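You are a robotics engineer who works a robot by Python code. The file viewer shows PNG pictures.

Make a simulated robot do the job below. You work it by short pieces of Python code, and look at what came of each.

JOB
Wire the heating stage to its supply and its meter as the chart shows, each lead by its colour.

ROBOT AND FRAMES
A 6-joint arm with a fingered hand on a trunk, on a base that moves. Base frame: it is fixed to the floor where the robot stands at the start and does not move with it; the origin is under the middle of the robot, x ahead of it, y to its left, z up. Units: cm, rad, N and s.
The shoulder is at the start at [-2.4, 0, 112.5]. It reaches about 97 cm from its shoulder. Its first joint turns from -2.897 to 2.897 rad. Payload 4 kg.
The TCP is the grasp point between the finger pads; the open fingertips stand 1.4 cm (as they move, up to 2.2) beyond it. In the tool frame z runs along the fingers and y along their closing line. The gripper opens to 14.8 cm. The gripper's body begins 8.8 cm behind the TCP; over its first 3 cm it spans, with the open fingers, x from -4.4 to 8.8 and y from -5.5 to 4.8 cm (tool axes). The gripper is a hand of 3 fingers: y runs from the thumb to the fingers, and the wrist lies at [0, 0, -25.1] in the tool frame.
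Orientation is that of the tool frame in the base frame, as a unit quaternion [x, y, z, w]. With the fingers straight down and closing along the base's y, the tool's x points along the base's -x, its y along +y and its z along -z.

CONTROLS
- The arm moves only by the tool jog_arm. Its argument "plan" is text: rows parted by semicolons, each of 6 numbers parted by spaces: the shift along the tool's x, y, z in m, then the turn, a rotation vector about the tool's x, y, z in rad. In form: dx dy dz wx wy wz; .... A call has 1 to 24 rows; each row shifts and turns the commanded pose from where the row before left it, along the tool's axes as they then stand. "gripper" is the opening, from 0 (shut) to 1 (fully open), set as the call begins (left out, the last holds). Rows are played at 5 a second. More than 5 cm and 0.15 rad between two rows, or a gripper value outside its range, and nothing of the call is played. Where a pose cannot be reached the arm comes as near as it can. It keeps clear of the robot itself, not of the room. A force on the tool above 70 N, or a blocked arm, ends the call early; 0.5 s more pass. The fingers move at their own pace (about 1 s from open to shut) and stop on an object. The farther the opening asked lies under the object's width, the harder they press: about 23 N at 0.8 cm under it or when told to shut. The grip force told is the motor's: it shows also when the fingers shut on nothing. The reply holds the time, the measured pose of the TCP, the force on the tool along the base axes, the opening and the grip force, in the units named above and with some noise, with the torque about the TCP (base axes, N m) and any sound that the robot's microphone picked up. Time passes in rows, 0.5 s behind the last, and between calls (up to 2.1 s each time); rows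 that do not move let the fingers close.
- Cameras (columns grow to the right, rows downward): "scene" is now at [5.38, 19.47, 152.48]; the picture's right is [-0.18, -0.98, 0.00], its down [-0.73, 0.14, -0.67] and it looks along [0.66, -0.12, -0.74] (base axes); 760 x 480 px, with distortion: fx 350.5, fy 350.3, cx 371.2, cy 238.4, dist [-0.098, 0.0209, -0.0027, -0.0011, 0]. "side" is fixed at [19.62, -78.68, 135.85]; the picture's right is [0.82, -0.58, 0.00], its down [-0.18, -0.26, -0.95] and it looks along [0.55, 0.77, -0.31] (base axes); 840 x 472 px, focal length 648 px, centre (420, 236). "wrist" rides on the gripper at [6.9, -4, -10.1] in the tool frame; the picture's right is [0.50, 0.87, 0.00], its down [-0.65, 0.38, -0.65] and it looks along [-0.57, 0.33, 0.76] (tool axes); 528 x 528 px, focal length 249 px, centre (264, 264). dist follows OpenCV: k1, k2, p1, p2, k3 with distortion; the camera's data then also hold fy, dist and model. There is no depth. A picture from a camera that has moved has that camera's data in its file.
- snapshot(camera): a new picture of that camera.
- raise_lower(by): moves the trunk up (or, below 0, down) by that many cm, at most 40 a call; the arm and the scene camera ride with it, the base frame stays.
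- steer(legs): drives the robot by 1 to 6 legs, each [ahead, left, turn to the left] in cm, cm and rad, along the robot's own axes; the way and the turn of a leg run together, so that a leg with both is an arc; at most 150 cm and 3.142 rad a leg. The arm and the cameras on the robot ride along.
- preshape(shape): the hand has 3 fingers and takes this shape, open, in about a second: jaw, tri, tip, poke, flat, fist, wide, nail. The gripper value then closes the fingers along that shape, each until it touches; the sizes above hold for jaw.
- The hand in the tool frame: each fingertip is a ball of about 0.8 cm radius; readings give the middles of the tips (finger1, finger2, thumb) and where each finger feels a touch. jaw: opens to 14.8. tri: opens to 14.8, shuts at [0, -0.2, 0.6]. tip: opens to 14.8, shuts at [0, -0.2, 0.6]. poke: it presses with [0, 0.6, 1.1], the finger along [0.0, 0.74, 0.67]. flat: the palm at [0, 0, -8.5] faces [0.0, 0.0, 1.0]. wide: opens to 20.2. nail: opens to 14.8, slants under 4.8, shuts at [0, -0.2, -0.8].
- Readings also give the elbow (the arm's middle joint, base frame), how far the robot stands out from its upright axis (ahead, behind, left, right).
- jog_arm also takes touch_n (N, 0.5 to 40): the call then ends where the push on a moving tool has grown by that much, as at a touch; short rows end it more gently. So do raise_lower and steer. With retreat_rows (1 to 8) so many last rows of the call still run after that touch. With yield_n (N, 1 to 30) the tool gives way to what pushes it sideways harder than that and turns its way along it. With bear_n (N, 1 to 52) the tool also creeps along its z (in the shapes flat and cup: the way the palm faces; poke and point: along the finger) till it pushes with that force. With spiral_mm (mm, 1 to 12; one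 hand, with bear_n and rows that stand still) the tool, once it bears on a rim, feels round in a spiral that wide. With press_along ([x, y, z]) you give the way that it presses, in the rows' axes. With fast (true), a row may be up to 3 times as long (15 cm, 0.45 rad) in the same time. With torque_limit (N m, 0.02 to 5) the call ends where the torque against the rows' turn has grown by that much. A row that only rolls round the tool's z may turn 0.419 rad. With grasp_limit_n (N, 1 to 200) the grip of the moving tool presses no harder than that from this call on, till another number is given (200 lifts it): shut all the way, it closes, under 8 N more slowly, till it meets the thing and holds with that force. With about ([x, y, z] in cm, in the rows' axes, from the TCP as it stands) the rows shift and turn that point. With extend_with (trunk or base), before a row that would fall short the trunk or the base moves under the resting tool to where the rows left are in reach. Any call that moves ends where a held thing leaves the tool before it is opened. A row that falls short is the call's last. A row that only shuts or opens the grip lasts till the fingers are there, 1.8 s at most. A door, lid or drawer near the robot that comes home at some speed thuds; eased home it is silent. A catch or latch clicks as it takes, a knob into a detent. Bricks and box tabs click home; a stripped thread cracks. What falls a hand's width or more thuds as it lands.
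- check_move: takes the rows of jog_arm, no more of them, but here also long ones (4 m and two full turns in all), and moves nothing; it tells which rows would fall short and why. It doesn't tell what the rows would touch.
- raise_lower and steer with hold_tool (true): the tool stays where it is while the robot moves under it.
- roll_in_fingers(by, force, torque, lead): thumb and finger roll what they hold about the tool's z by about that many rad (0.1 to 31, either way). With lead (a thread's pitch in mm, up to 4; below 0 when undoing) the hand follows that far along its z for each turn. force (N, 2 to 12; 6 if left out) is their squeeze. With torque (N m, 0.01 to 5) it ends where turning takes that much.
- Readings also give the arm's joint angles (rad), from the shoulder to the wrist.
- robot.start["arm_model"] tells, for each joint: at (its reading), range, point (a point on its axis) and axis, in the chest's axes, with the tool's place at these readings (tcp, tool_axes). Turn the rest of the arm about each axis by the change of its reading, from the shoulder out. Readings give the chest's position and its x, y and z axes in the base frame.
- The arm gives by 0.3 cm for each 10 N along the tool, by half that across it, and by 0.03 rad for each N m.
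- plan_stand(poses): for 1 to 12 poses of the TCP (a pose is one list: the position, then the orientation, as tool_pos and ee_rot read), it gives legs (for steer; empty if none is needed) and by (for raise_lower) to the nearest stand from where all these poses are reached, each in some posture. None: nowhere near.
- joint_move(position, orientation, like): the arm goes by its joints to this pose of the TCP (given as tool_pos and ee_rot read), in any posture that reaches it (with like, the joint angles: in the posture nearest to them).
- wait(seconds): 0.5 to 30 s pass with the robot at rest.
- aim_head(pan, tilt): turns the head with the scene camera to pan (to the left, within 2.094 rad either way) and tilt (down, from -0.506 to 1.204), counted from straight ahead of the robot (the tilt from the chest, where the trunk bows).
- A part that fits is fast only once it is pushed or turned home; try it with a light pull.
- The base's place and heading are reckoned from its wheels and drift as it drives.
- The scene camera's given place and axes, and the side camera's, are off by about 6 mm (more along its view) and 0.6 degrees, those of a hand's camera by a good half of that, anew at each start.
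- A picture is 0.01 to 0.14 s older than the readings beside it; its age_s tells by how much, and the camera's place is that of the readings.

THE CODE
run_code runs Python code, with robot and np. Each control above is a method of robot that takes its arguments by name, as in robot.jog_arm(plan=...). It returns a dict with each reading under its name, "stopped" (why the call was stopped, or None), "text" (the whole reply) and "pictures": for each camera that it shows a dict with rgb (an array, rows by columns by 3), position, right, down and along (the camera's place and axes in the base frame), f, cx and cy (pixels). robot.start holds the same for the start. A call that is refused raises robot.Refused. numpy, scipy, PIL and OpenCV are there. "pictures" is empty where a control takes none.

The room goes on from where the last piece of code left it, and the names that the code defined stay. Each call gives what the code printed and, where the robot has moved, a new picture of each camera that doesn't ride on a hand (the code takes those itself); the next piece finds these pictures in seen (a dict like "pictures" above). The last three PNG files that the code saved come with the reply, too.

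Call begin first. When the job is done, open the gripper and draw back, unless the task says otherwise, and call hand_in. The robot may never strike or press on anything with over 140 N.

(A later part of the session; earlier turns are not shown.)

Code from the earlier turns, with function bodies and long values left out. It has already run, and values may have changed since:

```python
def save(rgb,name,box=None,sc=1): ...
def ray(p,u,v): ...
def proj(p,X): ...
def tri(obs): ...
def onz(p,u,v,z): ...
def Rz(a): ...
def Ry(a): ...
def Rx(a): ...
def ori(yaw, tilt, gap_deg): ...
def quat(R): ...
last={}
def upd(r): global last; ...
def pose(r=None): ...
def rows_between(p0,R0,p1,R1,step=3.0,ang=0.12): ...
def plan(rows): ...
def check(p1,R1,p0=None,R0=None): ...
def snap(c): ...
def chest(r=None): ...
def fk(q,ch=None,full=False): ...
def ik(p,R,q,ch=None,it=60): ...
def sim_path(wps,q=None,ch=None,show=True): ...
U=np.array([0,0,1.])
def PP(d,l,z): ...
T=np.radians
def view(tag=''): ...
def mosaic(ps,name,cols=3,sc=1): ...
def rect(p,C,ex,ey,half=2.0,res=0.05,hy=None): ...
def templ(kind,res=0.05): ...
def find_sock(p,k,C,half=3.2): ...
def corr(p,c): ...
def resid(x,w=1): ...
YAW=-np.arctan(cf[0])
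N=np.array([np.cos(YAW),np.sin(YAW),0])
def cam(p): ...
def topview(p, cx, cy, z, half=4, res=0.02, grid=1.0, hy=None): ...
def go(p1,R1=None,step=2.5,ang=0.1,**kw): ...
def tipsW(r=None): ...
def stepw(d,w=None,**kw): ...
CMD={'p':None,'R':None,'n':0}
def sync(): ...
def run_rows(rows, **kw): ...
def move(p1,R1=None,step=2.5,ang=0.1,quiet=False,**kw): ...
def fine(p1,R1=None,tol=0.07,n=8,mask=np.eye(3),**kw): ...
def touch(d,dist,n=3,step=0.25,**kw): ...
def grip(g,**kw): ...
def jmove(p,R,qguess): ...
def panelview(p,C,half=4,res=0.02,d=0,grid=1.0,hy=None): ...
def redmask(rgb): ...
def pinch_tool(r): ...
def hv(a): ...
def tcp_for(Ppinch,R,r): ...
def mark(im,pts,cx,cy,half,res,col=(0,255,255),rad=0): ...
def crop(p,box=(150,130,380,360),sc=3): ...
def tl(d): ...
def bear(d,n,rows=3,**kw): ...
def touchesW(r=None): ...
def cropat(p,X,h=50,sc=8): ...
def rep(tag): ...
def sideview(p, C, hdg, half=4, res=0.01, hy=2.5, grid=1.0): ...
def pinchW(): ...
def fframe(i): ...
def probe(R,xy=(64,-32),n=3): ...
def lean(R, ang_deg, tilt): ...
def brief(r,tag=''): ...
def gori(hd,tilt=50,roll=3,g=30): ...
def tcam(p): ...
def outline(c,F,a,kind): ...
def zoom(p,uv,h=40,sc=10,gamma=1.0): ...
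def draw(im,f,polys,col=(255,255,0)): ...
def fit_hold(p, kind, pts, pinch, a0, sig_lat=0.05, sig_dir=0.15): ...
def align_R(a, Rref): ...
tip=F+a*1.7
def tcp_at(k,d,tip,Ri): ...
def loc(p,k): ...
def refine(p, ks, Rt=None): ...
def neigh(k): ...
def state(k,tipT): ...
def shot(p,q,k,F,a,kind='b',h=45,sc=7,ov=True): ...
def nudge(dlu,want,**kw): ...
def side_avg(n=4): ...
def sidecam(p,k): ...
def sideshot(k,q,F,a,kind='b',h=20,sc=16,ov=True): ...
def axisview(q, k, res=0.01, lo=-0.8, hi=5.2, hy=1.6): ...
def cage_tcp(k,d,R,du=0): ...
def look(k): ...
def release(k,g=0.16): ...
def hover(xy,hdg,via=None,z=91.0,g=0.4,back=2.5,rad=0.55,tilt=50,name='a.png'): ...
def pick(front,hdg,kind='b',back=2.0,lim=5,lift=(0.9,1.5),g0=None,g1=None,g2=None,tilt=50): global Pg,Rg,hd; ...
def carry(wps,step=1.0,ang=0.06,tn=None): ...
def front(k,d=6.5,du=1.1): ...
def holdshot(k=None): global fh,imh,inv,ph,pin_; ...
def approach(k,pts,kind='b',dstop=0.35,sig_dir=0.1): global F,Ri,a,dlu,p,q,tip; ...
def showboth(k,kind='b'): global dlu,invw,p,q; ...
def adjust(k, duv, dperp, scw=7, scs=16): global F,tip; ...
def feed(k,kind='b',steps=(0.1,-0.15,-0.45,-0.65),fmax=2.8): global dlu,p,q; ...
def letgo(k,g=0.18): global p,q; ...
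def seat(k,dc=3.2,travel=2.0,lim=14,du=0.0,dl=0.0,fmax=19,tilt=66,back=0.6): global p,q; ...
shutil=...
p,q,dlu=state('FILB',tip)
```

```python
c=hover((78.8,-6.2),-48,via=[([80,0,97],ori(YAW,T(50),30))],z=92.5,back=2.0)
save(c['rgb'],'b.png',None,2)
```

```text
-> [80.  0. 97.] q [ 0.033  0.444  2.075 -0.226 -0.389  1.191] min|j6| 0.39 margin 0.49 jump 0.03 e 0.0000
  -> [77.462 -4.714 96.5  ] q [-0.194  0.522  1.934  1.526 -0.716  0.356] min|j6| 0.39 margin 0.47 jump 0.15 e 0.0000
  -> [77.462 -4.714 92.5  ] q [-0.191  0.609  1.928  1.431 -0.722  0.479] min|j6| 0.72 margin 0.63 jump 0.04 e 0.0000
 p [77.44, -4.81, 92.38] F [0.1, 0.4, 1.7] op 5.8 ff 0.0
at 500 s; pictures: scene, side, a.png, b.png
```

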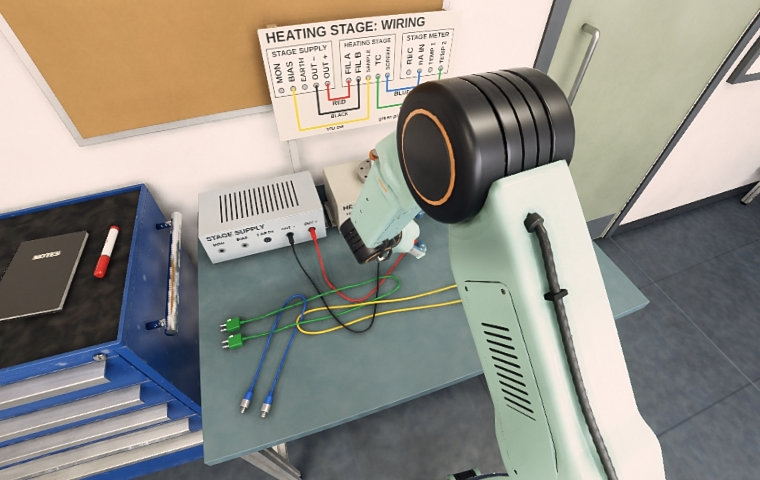

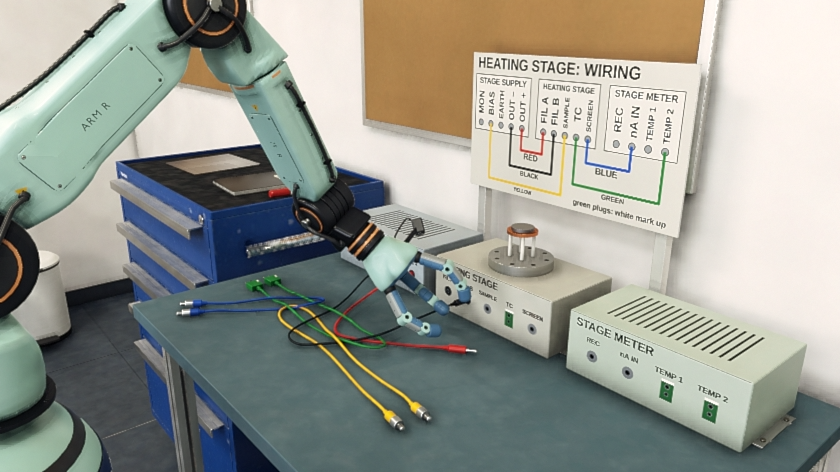

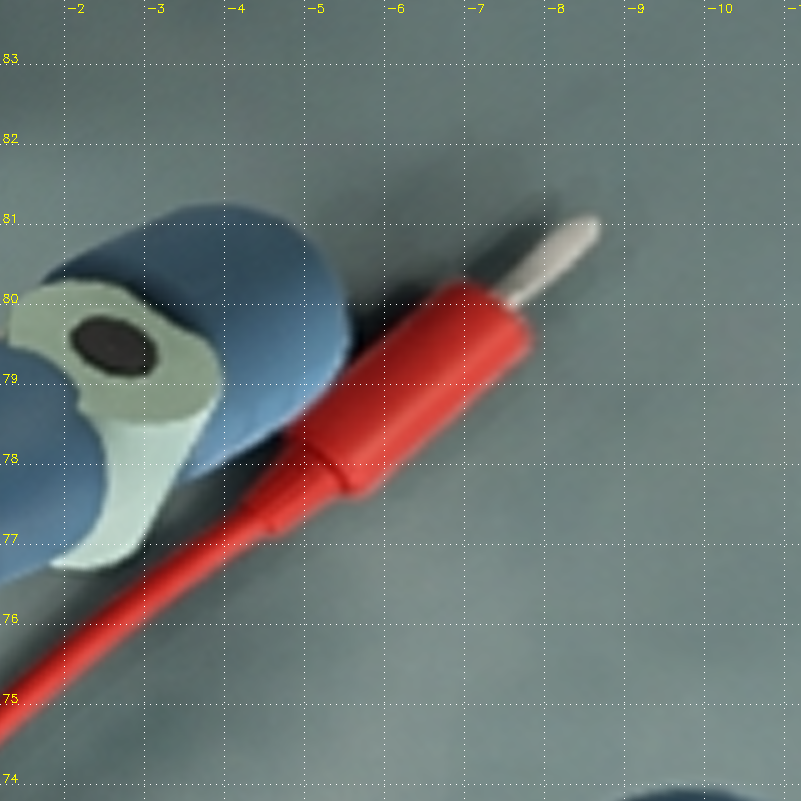

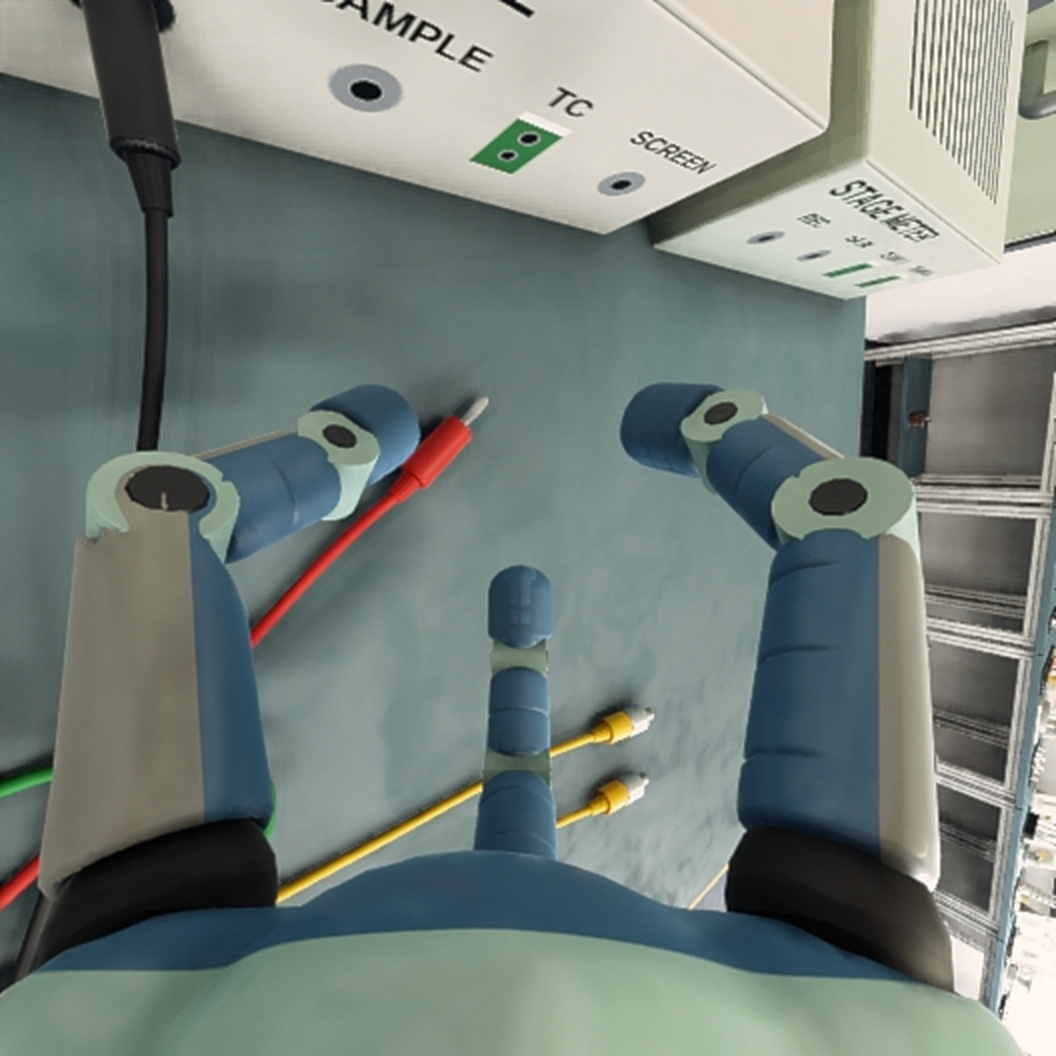

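```python
pick((79.9,-7.37),-48.5)
shutil.copy('b.png','c.png')
if last.get('touch'):
    if carry([([78.5,-6,92.5],gori(T(-42),50,2)),([79.5,0,93],gori(T(-18),50,2)),(front('FILA',7,3.6),gori(YAW,50,2)),(front('FILA'),gori(YAW,50,2))]):
        holdshot()
```

```text
err 0.18/0.005 p [78.72, -5.95, 87.57] F [-0.4, 0.5, 0.7] op 2.44 ff 0.2  
down z 86.96 op 2.52 ff 0.0 F [0.15, 0.32, 2.84] 
    tips [[1.83, 0.94, 0.57], [-1.66, 1.01, 0.61], [-0.04, -2.03, 0.58]] 
    touch [None, [-2.52, 0.9, 1.19], [-0.51, -2.22, 1.49]] 
    W [None, [77.17, -7.1, 84.8], [80.18, -4.9, 84.87]] tipz [88.18  85.795 85.842]
down z 86.77 op 1.60 ff 0.9 F [0.58, 1.96, 7.3] 
    tips [[1.18, 0.63, 0.44], [-1.2, 0.77, 0.52], [-0.04, -1.36, 0.5]] 
    touch [None, [-1.6, 0.55, 0.87], [-0.51, -1.53, 1.26]] 
    W [None, [77.69, -6.56, 85.31], [79.61, -5.18, 85.08]] tipz [87.521 85.887 85.945]
closed z 86.60 op 1.35 ff 4.9 F [0.89, 1.16, 4.77] 
    tips [[0.61, 0.26, 0.29], [-1.01, 0.81, 0.53], [0.05, -1.26, 0.42]] 
    touch [None, [-1.0, 0.22, 0.63], [-0.42, -1.08, 1.04]] 
    W [None, [78.19, -6.25, 85.59], [79.41, -5.46, 85.27]] tipz [86.924 85.856 85.922]
lift z 87.26 op 1.57 ff 2.8 F [-0.01, -0.04, -0.57] 
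    tips [[0.91, 0.43, 0.25], [-1.05, 0.7, 0.55], [0.01, -1.33, 0.46]] 
    touch [None, [-0.92, 0.0, 0.64], [-0.33, -1.0, 0.73]] 
    W [None, [78.34, -6.24, 86.22], [79.26, -5.53, 86.21]] tipz [87.875 86.441 86.501]
lift z 88.81 op 1.58 ff 3.3 F [-0.05, 0.04, -0.32] 
    tips [[0.91, 0.43, 0.25], [-1.05, 0.7, 0.55], [0.01, -1.33, 0.46]] 
    touch [None, [-0.96, -0.03, 0.62], [-0.42, -1.06, 0.72]] 
    W [None, [78.42, -6.21, 87.75], [79.32, -5.47, 87.69]] tipz [89.425 87.991 88.051]
  -> [78.5 -6.  92.5] q [-0.138  0.599  1.948  1.279 -0.654  0.493] min|j6| 0.65 margin 0.62 jump 0.04 e 0.0000
  -> [79.5  0.  93. ] q [-0.124  0.546  2.052  0.678 -0.525  0.742] min|j6| 0.52 margin 0.51 jump 0.10 e 0.0000
  -> [80.344  6.715 92.684] q [-0.108  0.555  2.048  0.026 -0.467  1.061] min|j6| 0.47 margin 0.50 jump 0.10 e 0.0000
  -> [80.842  6.753 90.184] q [-0.107  0.622  2.021  0.022 -0.507  1.064] min|j6| 0.49 margin 0.53 jump 0.03 e 0.0000
err 0.21/0.006 p [78.43, -6.18, 92.59] F [-0.3, 0.1, -0.2] op 1.58 ff 3.6  {'touch': [None, [-1.0, 0.05, 0.62], [-0.35, -1.02, 0.73]]}
err 0.10/0.005 p [79.47, 0.08, 93.05] F [0.7, -0.4, 0.7] op 1.58 ff 3.3  {'touch': [None, [-1.01, 0.01, 0.59], [-0.3, -1.03, 0.76]]}
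err 0.19/0.004 p [80.24, 6.68, 92.53] F [0.2, 0.0, 0.2] op 1.58 ff 3.0  {'touch': [None, [-1.03, 0.02, 0.53], [-0.36, -0.93, 0.74]]}
err 0.19/0.004 p [80.74, 6.76, 90.34] F [1.0, 0.2, -0.1] op 1.58 ff 3.0  {'touch': [None, [-1.05, 0.02, 0.62], [-0.37, -0.83, 0.68]]}
pinch [-0.683 -0.477  0.667] ff 2.5 [None, [-0.94, -0.04, 0.62], [-0.44, -0.91, 0.72]]
at 523 s; pictures: scene, side, c.png, b.png
```

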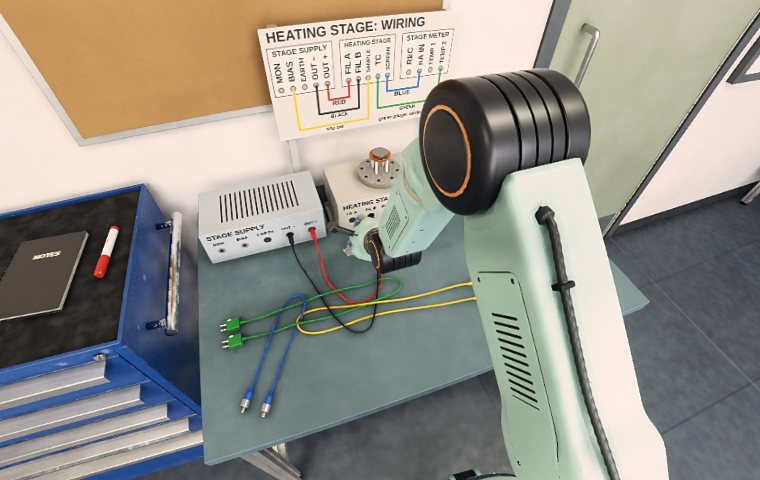

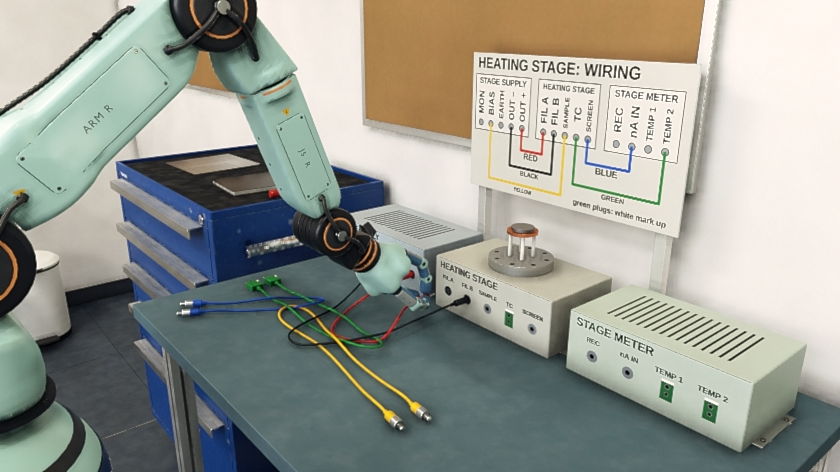

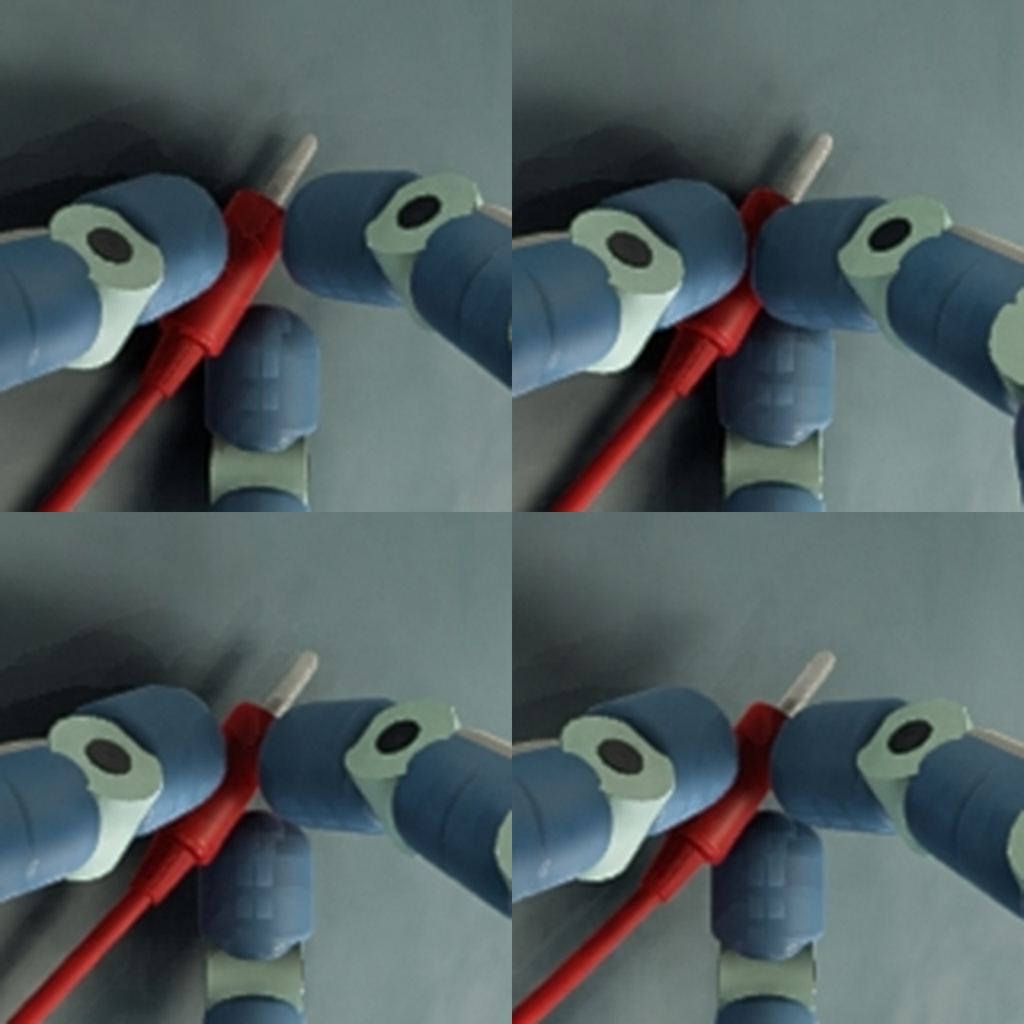

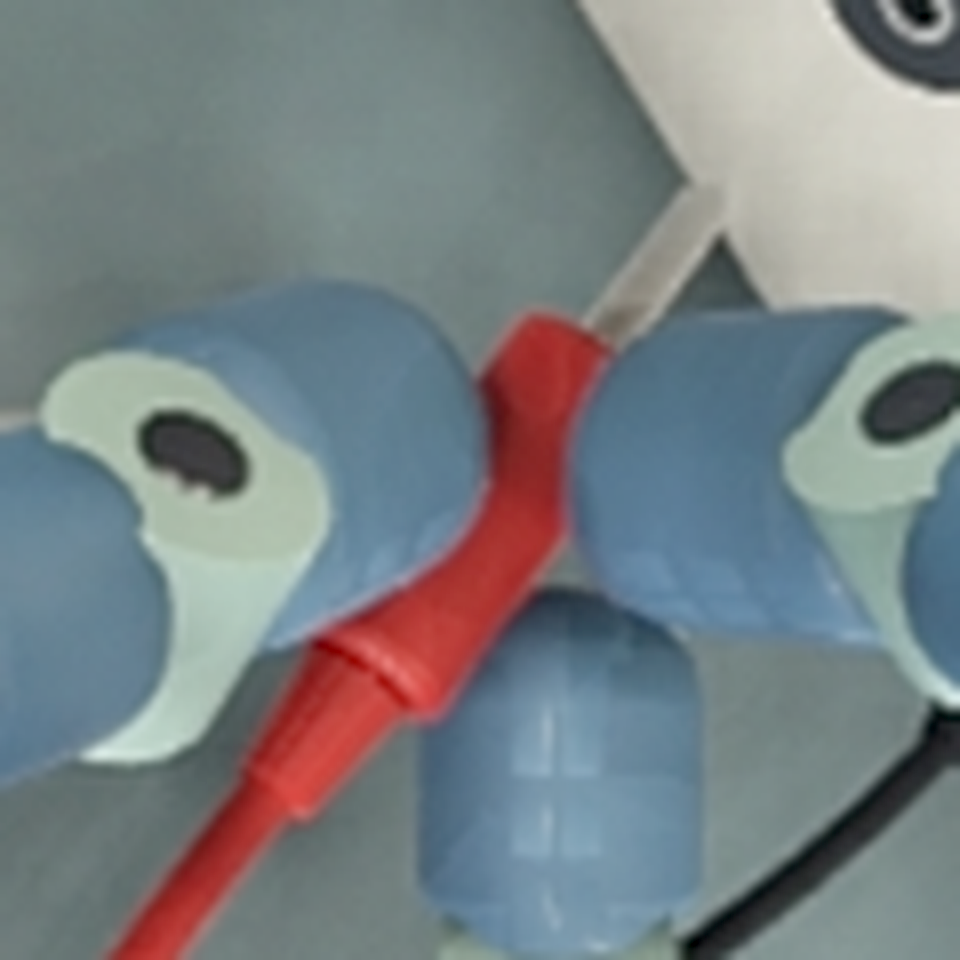

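```python
approach('FILA',[(1.55,(706,203)),(0.25,(606,332)),(-3.8,(275,795)),(-2.8,(368,678))],dstop=0.45)
```

```text
fit F [ 0.499 -0.033  1.967] a [0.648 0.248 0.721] yaw/pitch dev deg [-6.317 -3.529] pinch s -1.81 res [-0.3 -0.3  0.6  0.9  0.7  0.2 -0.9 -0.6  0.2  0.  -1.1 -0.2]
  -> [81.913  6.747 90.138] q [-0.159  0.628  1.942  0.417 -0.395  0.775] min|j6| 0.39 margin 0.57 jump 0.15 e 0.0000
err 0.06/0.004 p [81.96, 6.75, 90.1] F [0.2, -0.7, -0.4] op 1.54 ff 3.0  {'touch': [None, [-1.11, 0.11, 0.73], [-0.44, -0.91, 0.71]]}
tip d,l,u [ 1.957 -0.    -0.045] socks ['FILA'] F [-0.4, -0.25, -0.26] ff 2.6 touch [None, [-1.02, 0.11, 0.77], [-0.41, -0.91, 0.73]]
tip d,l,u [ 0.786 -0.029 -0.022] socks ['FILA'] F [-0.24, -0.65, 0.45] ff 2.9 touch [None, [-1.03, -0.03, 0.72], [-0.45, -0.88, 0.68]]
tip d,l,u [0.508 0.071 0.101] socks ['FILA'] F [-0.44, -0.08, -0.08] ff 3.1 touch [None, [-1.01, -0.01, 0.72], [-0.42, -0.92, 0.77]]
at 527 s; pictures: scene, side, a.png
```

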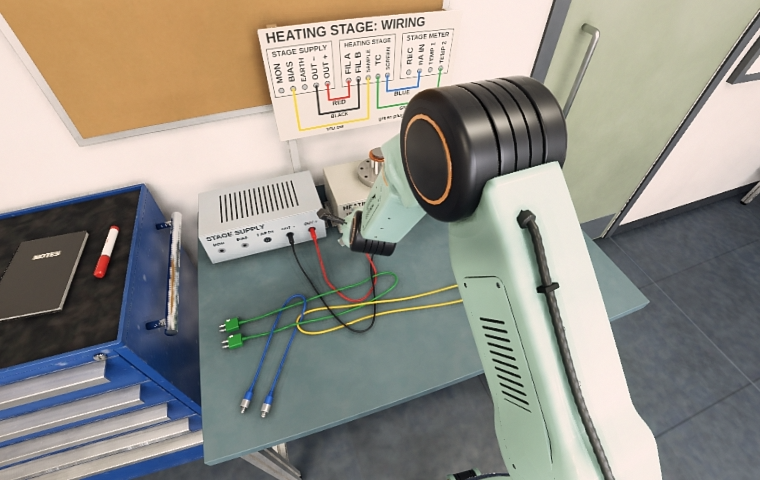

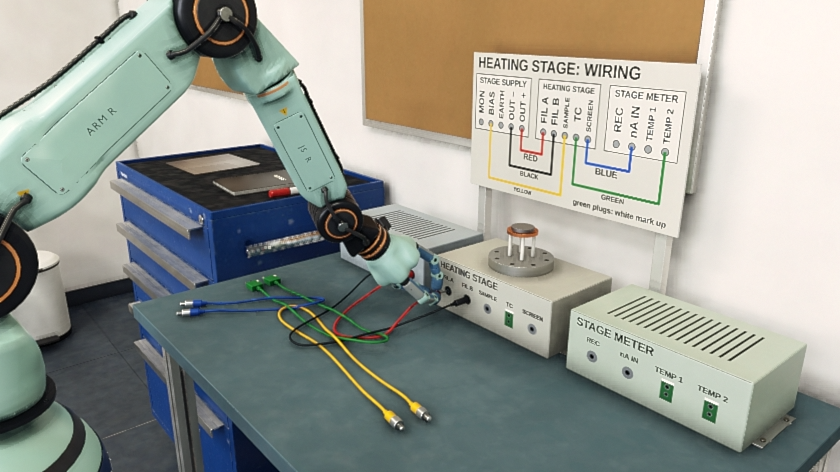

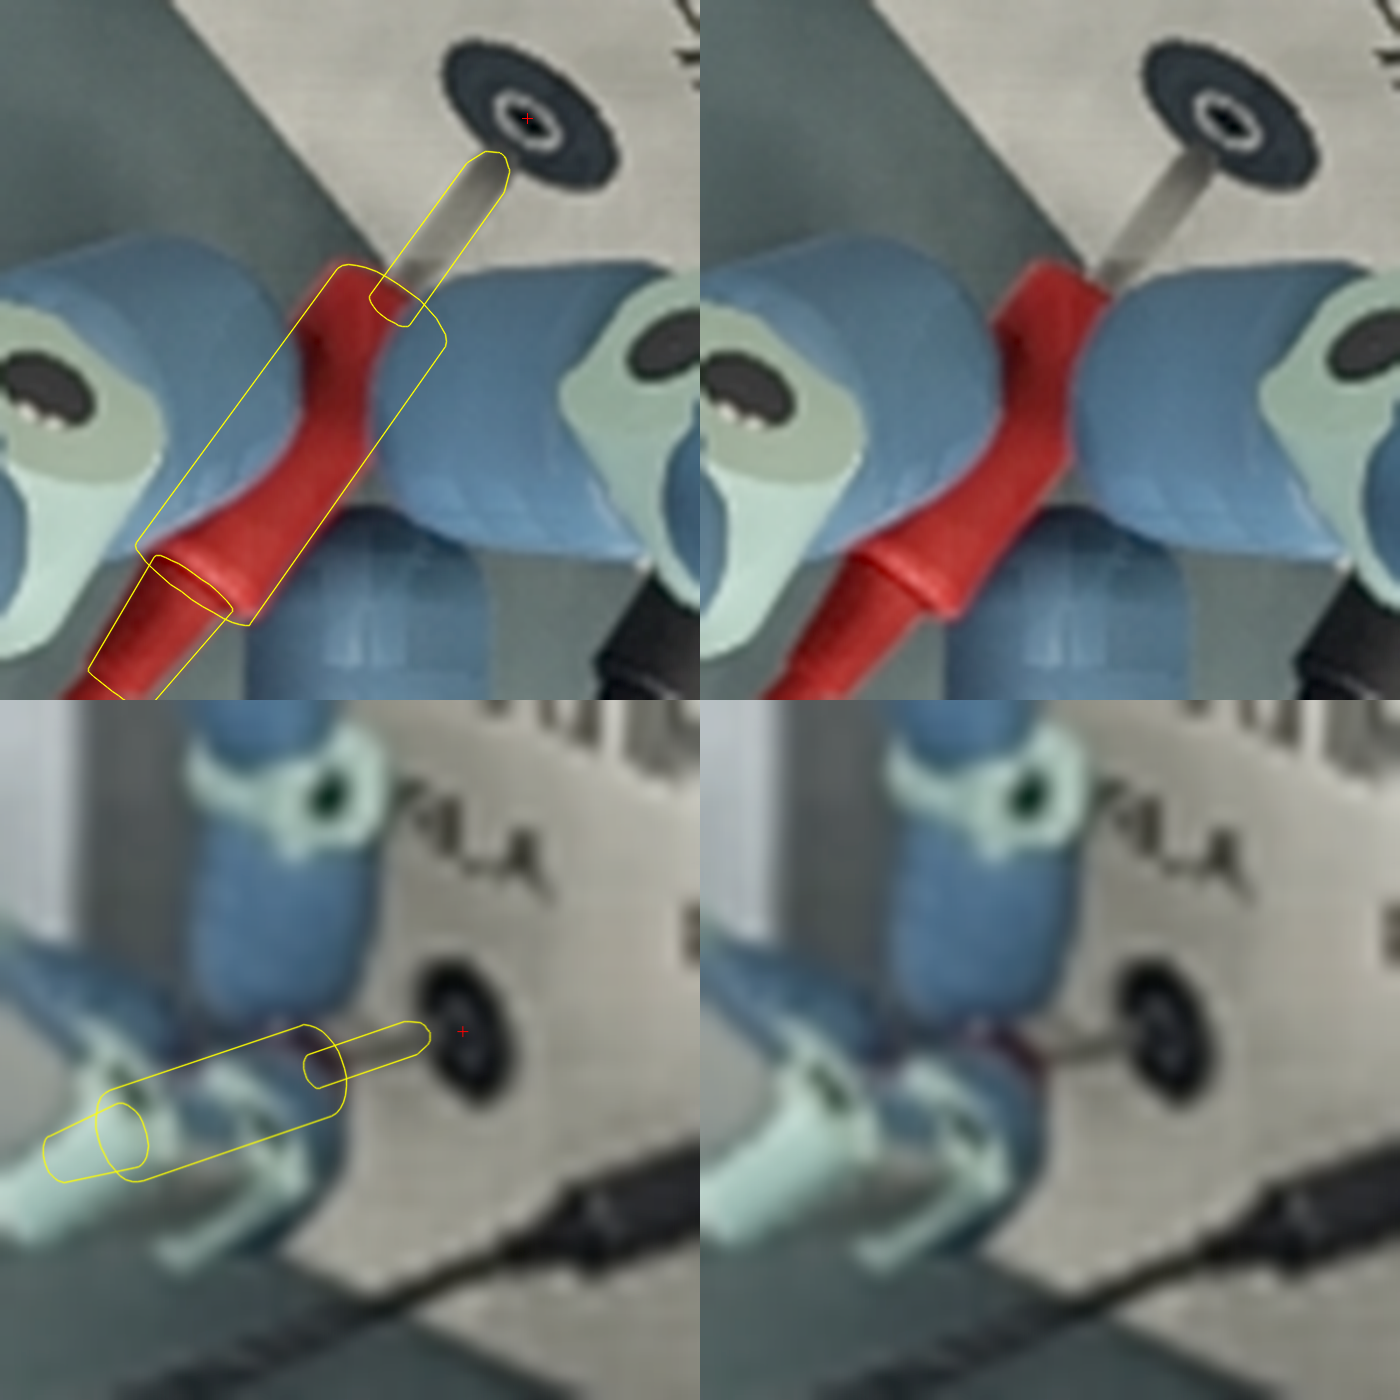

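```python
adjust('FILA',(0,-4),0)
p,q,dlu=state('FILA',tip)
feed('FILA',steps=(0.12,-0.15,-0.42,-0.58),fmax=2.0)
```

```text
shift fwd,left,up 0.02850483202259659 0.01657361356288976 -0.00955562110492525
tip d,l,u [0.479 0.087 0.09 ] socks ['FILA'] F [-0.4, -0.08, -0.52] ff 2.5 touch [None, [-0.91, 0.07, 0.65], [-0.42, -0.89, 0.64]]
tip d,l,u [ 0.164 -0.028  0.077] socks ['FILA'] F [-0.16, 0.15, -0.03] ff 3.1 touch [None, [-0.98, 0.19, 0.66], [-0.38, -0.93, 0.71]]
tip d,l,u [-0.172 -0.077 -0.087] socks ['FILA'] F [-0.25, -0.33, 0.02] ff 2.7 touch [None, [-0.96, 0.02, 0.73], [-0.39, -0.86, 0.83]]
tip d,l,u [-0.421 -0.059 -0.005] socks ['FILA'] F [-1.36, 0.31, -0.17] ff 2.6 touch [None, [-0.96, -0.06, 0.58], [-0.35, -0.85, 0.7]]
tip d,l,u [-0.508  0.048 -0.055] socks [] F [-1.15, -0.25, -0.13] ff 2.6 touch [None, [-1.05, 0.0, 0.7], [-0.35, -0.89, 0.78]]
at 533 s; pictures: scene, side, a.png
```

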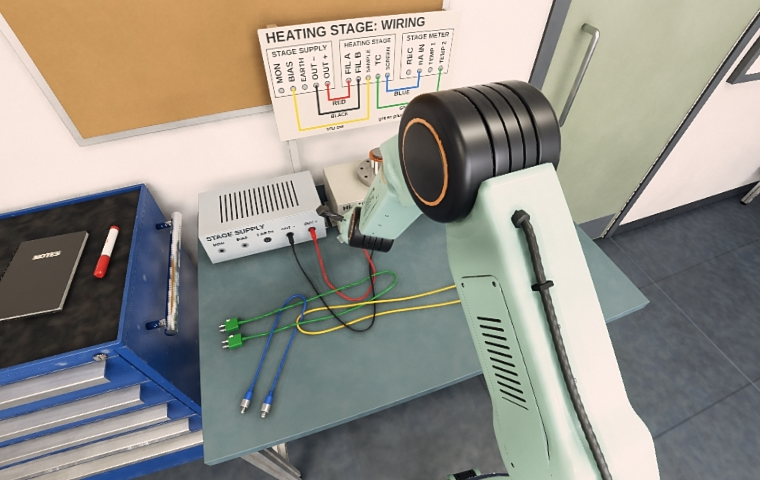

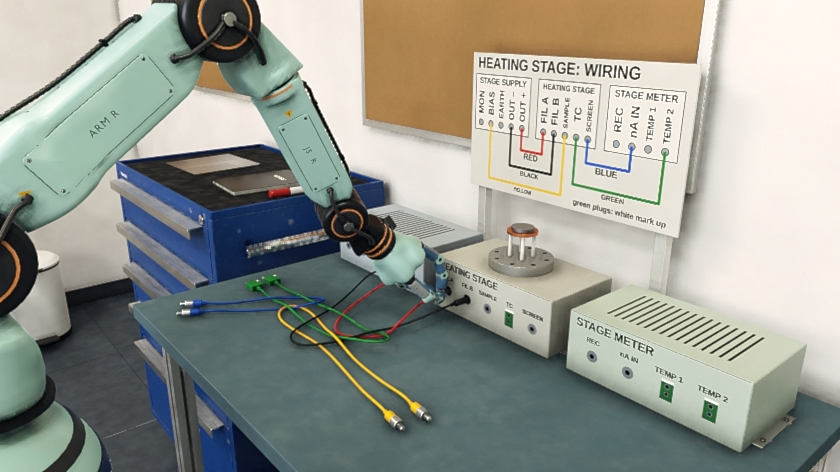

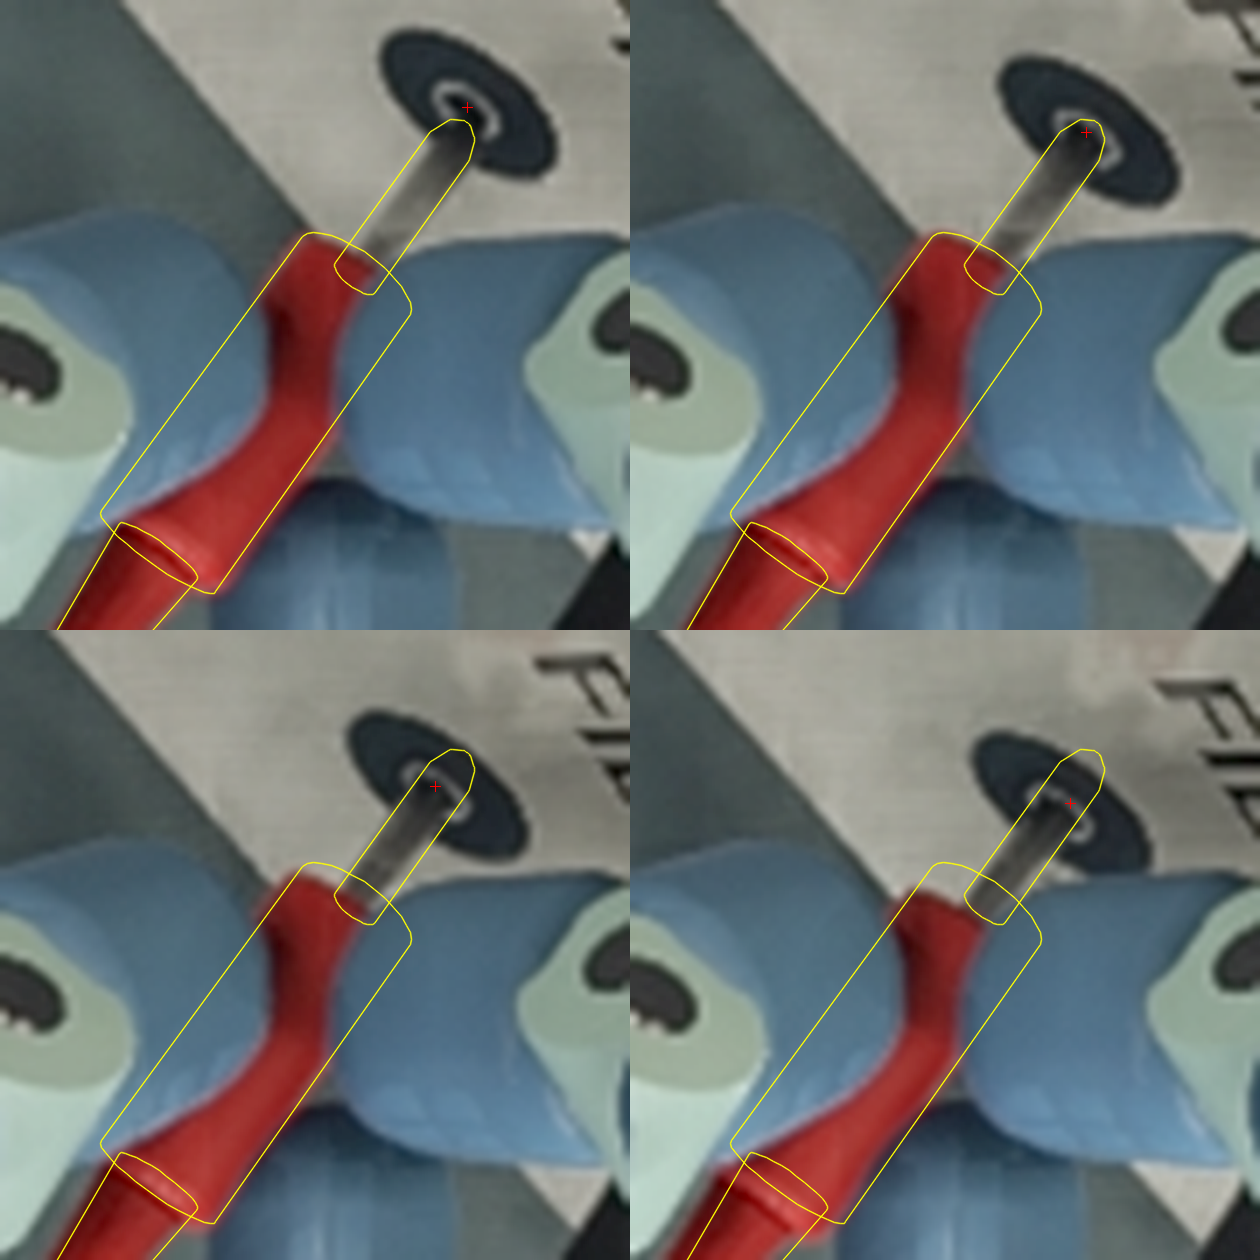

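```python
grip(0.045,grasp_limit_n=5.5)
p,q,dlu=state('FILA',tip);ims=[axisview(q,'FILA')]
run_rows(rows_between(CMD['p'],CMD['R'],CMD['p']+N*0.25-U*0.05,CMD['R'],0.12))
p,q,dlu=state('FILA',tip);ims.append(axisview(q,'FILA'))
mosaic(ims,'a.png',2)
```

```text
grip p [84.43, 7.03, 90.07] F [-0.8, -0.6, -0.4] op 1.38 ff 3.5  {'mean force': [-0.83, -0.19, -0.31], 'touch': [None, [-1.05, 0.04, 0.62], [-0.41, -0.92, 0.78]]}
   tips [[0.75, 0.5, 0.31], [-0.97, 0.53, 0.45], [0.05, -1.25, 0.52]]
tip d,l,u [-0.508  0.048 -0.055] socks [] F [-1.27, 0.06, -0.12] ff 2.6 touch [None, [-1.02, -0.02, 0.68], [-0.42, -0.92, 0.83]]
tip d,l,u [-0.875  0.026 -0.098] socks [] F [-1.36, -0.07, 0.74] ff 3.1 touch [None, [-1.05, 0.1, 0.72], [-0.41, -0.87, 0.77]]
at 535 s; pictures: scene, side, a.png
```

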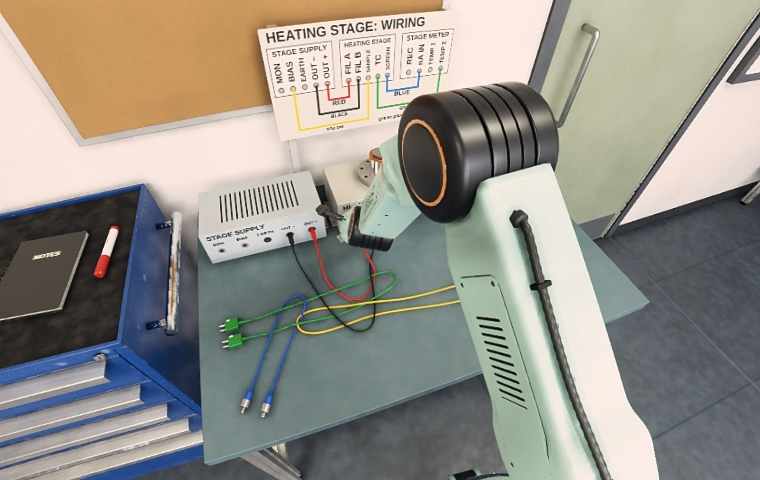

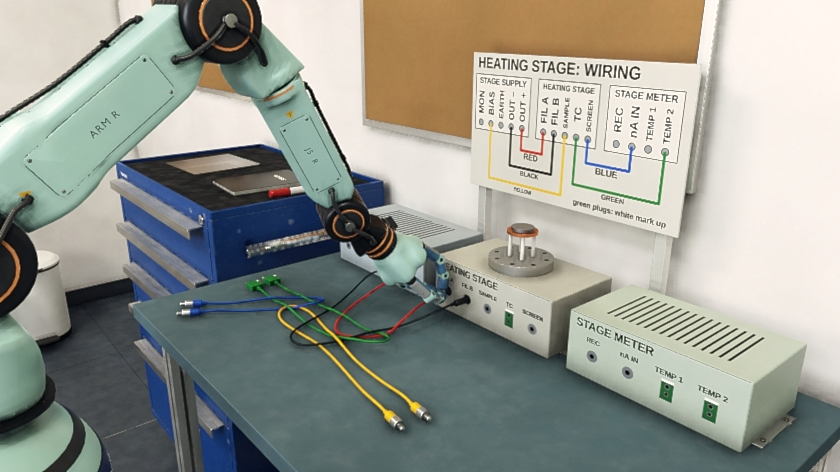

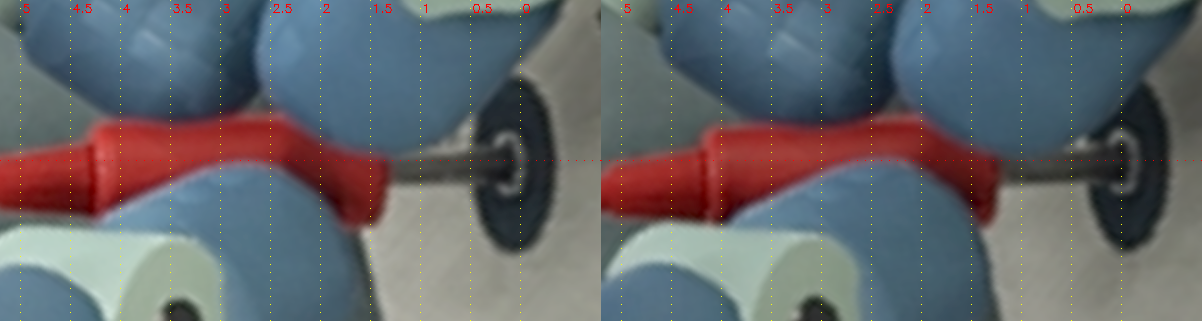

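```python
letgo('FILA',0.17)
```

```text
grip p [84.75, 6.86, 90.03] F [-0.7, 0.7, 0.3] op 2.47 ff 0.1  {'mean force': [-0.56, -0.28, 0.24], 'touch': [[3.69, 1.96, -0.3], None, None]}
   tips [[1.57, 1.03, 0.52], [-1.71, 0.93, 0.63], [0.0, -1.97, 0.63]]
TCP d,l,u [ 2.573 -0.098  0.941] F [-0.886 -0.184 -0.59 ] ff 0.1 tips [[1.68, 0.95, 0.56], [-1.71, 0.93, 0.63], [0.0, -1.97, 0.63]] [[3.76, 2.03, -0.23], None, None]
at 537 s; pictures: scene, side, a.png, b.png
```

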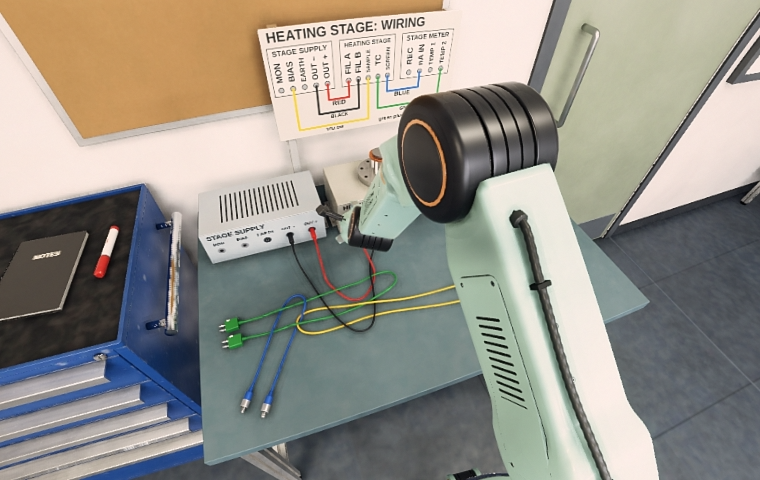

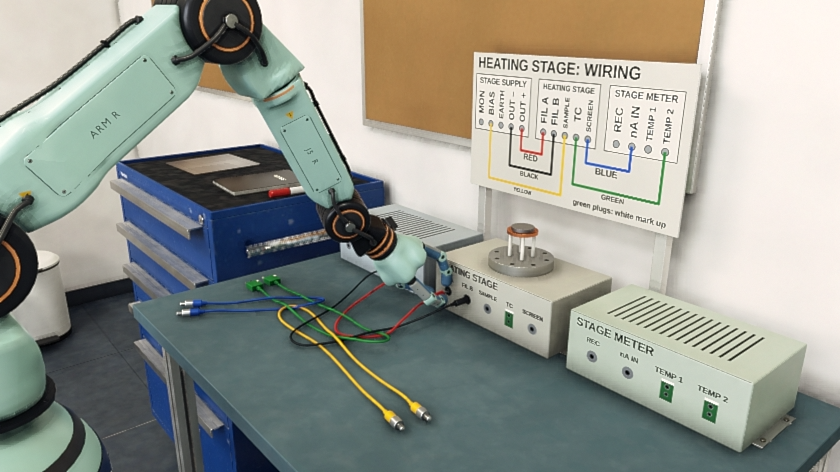

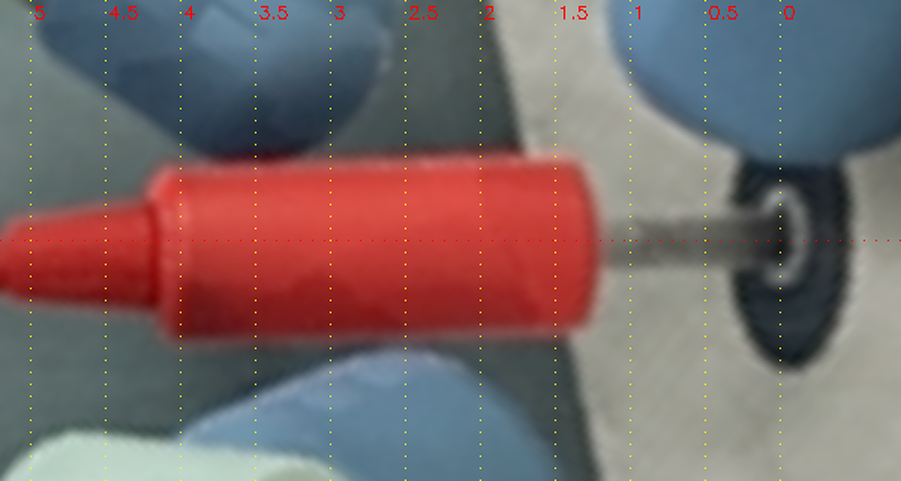

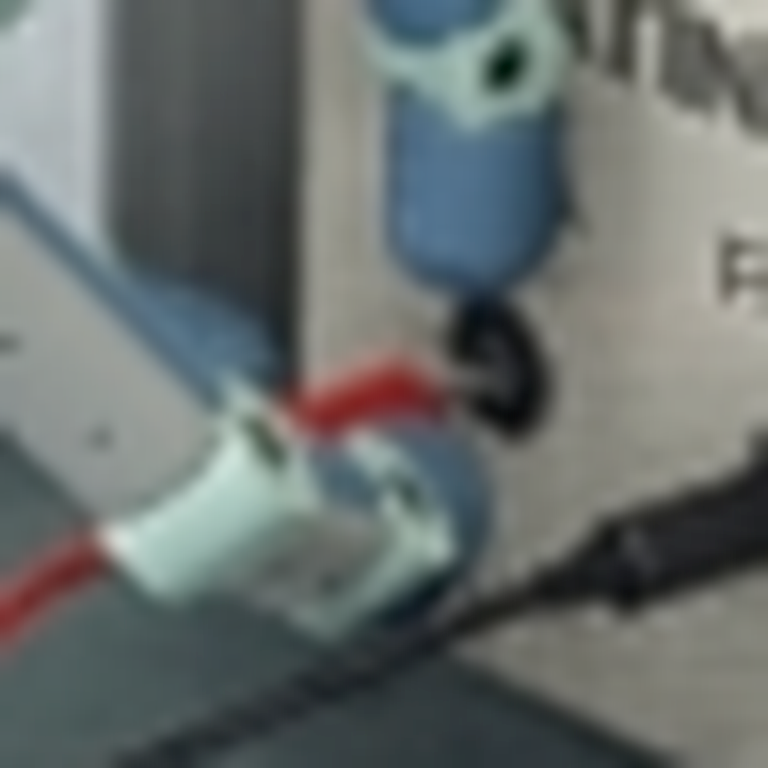

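```python
seat('FILA',dc=3.25,du=0.05,travel=2.5)
```

```text
-> [83.582  6.958 89.358] q [-0.118  0.781  2.001  0.056 -0.926  1.016] min|j6| 0.44 margin 0.56 jump 0.13 e 0.0000
['SAMPLE'] [0.014 0.043 0.051] [0.25, 0.01, 0.19]
grip p [83.59, 7.01, 89.53] F [0.8, -0.3, 1.0] op 0.99 ff 9.9  {'mean force': [-0.25, -0.37, 0.36], 'touch': [[0.3, 0.18, 0.8], [-0.81, 0.23, 0.51], [-0.22, -0.91, 0.5]]}
   tips [[0.66, 0.41, 0.45], [-1.2, 0.69, 0.65], [0.04, -1.39, 0.66]]
TCP d,l,u [3.701 0.052 0.347] F [ 0.424 -0.503  0.32 ] ff 9.8 tips [[0.66, 0.41, 0.45], [-1.08, 0.7, 0.6], [0.0, -1.32, 0.58]] [[0.28, 0.29, 1.0], [-0.83, 0.25, 0.56], [-0.28, -0.8, 0.52]]
  push 0.3 F [-3.7, 0.2, 2.3] d 3.64 None None
  push 0.6 F [-8.2, -0.1, 4.6] d 3.52 None None
  push 0.9 F [-9.5, -1.0, 5.7] d 3.25 None None
  push 1.2 F [-7.8, -0.3, 4.7] d 3.00 None None
  push 1.5 F [-13.4, -1.0, 6.7] d 2.85 None None
  push 1.8 F [-16.9, -2.1, 7.5] d 2.77 None None
  push 2.1 F [-16.0, -1.0, 13.2] d 2.24 None None
  push 2.4 F [-8.7, 3.3, 16.4] d 1.70 None None
  push 2.7 F [-8.5, 3.5, 10.1] d 1.27 None None
TCP d,l,u [1.232 0.238 0.763] F [-7.074  4.099 10.98 ] ff 13.9 tips [[0.26, -0.09, 0.08], [-0.02, 0.77, 0.18], [0.08, -0.88, 0.48]] [None, None, [-0.12, -0.46, 0.39]]
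at 549 s; pictures: scene, side, a.png
```

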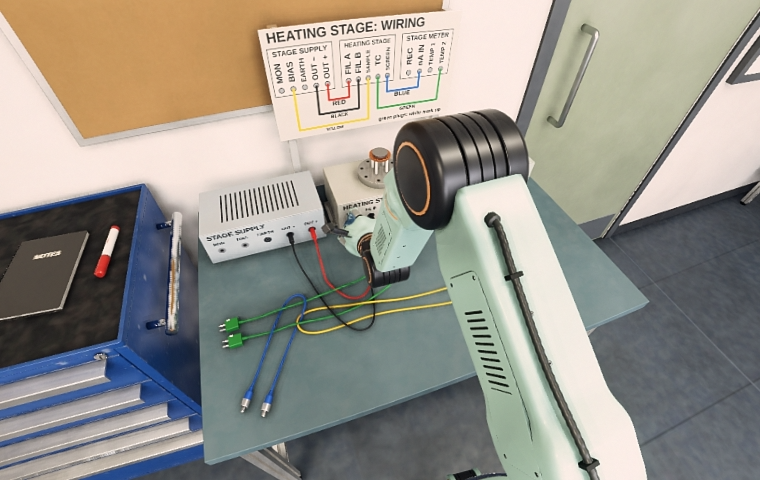

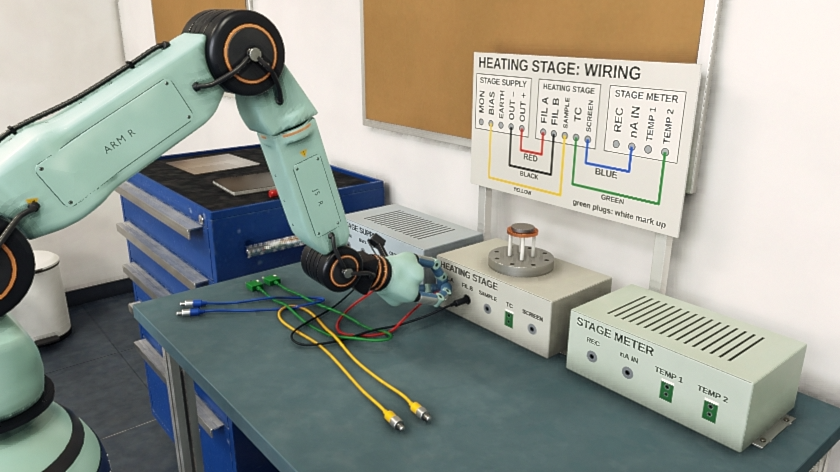

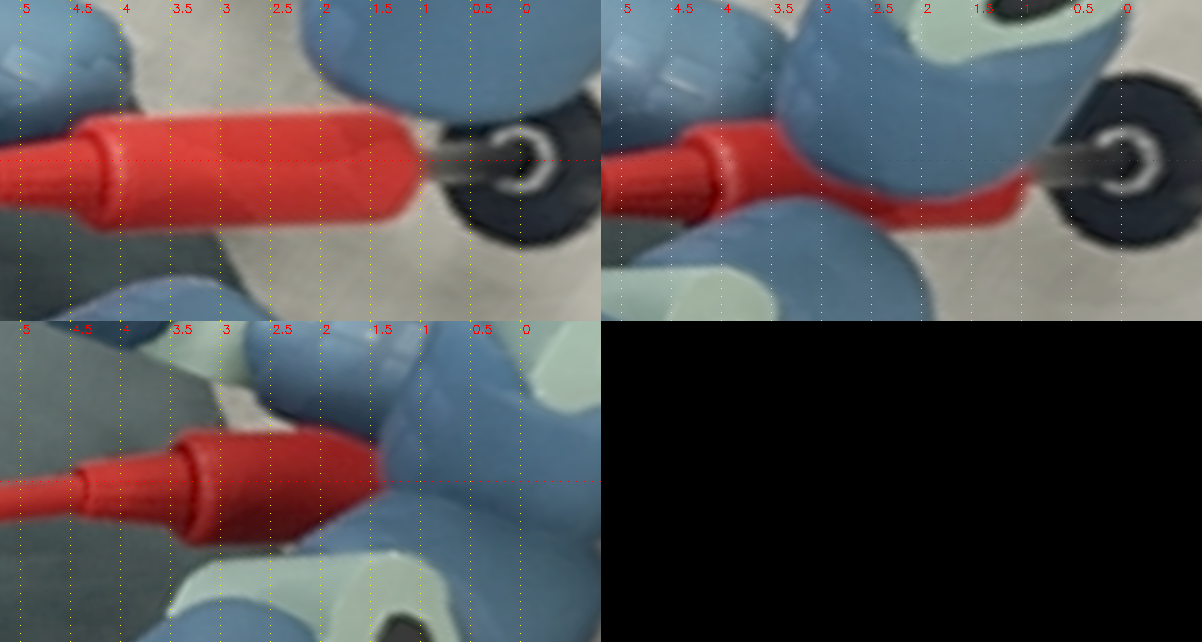

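```python
sync()
move(CMD['p']+U*0.45-N*0.3,step=0.15,gripper=0.06)
move(CMD['p']-N*1.2+U*0.1,step=0.3)
grip(0.18,grasp_limit_n=200)
p,q=look('FILA');save(axisview(q,'FILA'),'a.png',None,1.5)
```

```text
err 0.51/0.004 p [86.01, 7.2, 89.94] F [-2.2, 3.2, 2.1] op 0.83 ff 0.1  {'touch': [[0.04, -0.11, 0.41], None, [-0.15, -0.63, 0.51]]}
err 0.64/0.006 p [85.03, 7.26, 90.01] F [2.4, 4.1, 2.7] op 0.92 ff 0.0  {'touch': [None, None, [-0.27, -0.63, 0.38]]}
grip p [85.02, 7.34, 89.95] F [0.3, -0.7, -0.7] op 2.66 ff 0.0  {'mean force': [0.47, 0.64, 0.63]}
   tips [[1.86, 1.17, 0.66], [-1.77, 1.1, 0.61], [-0.01, -2.13, 0.55]]
TCP d,l,u [2.309 0.26  0.869] F [ 0.145 -0.071 -0.1  ] ff 0.1 tips [[1.86, 1.17, 0.66], [-1.77, 1.1, 0.61], [-0.01, -2.13, 0.55]] None
at 554 s; pictures: scene, side, a.png
```

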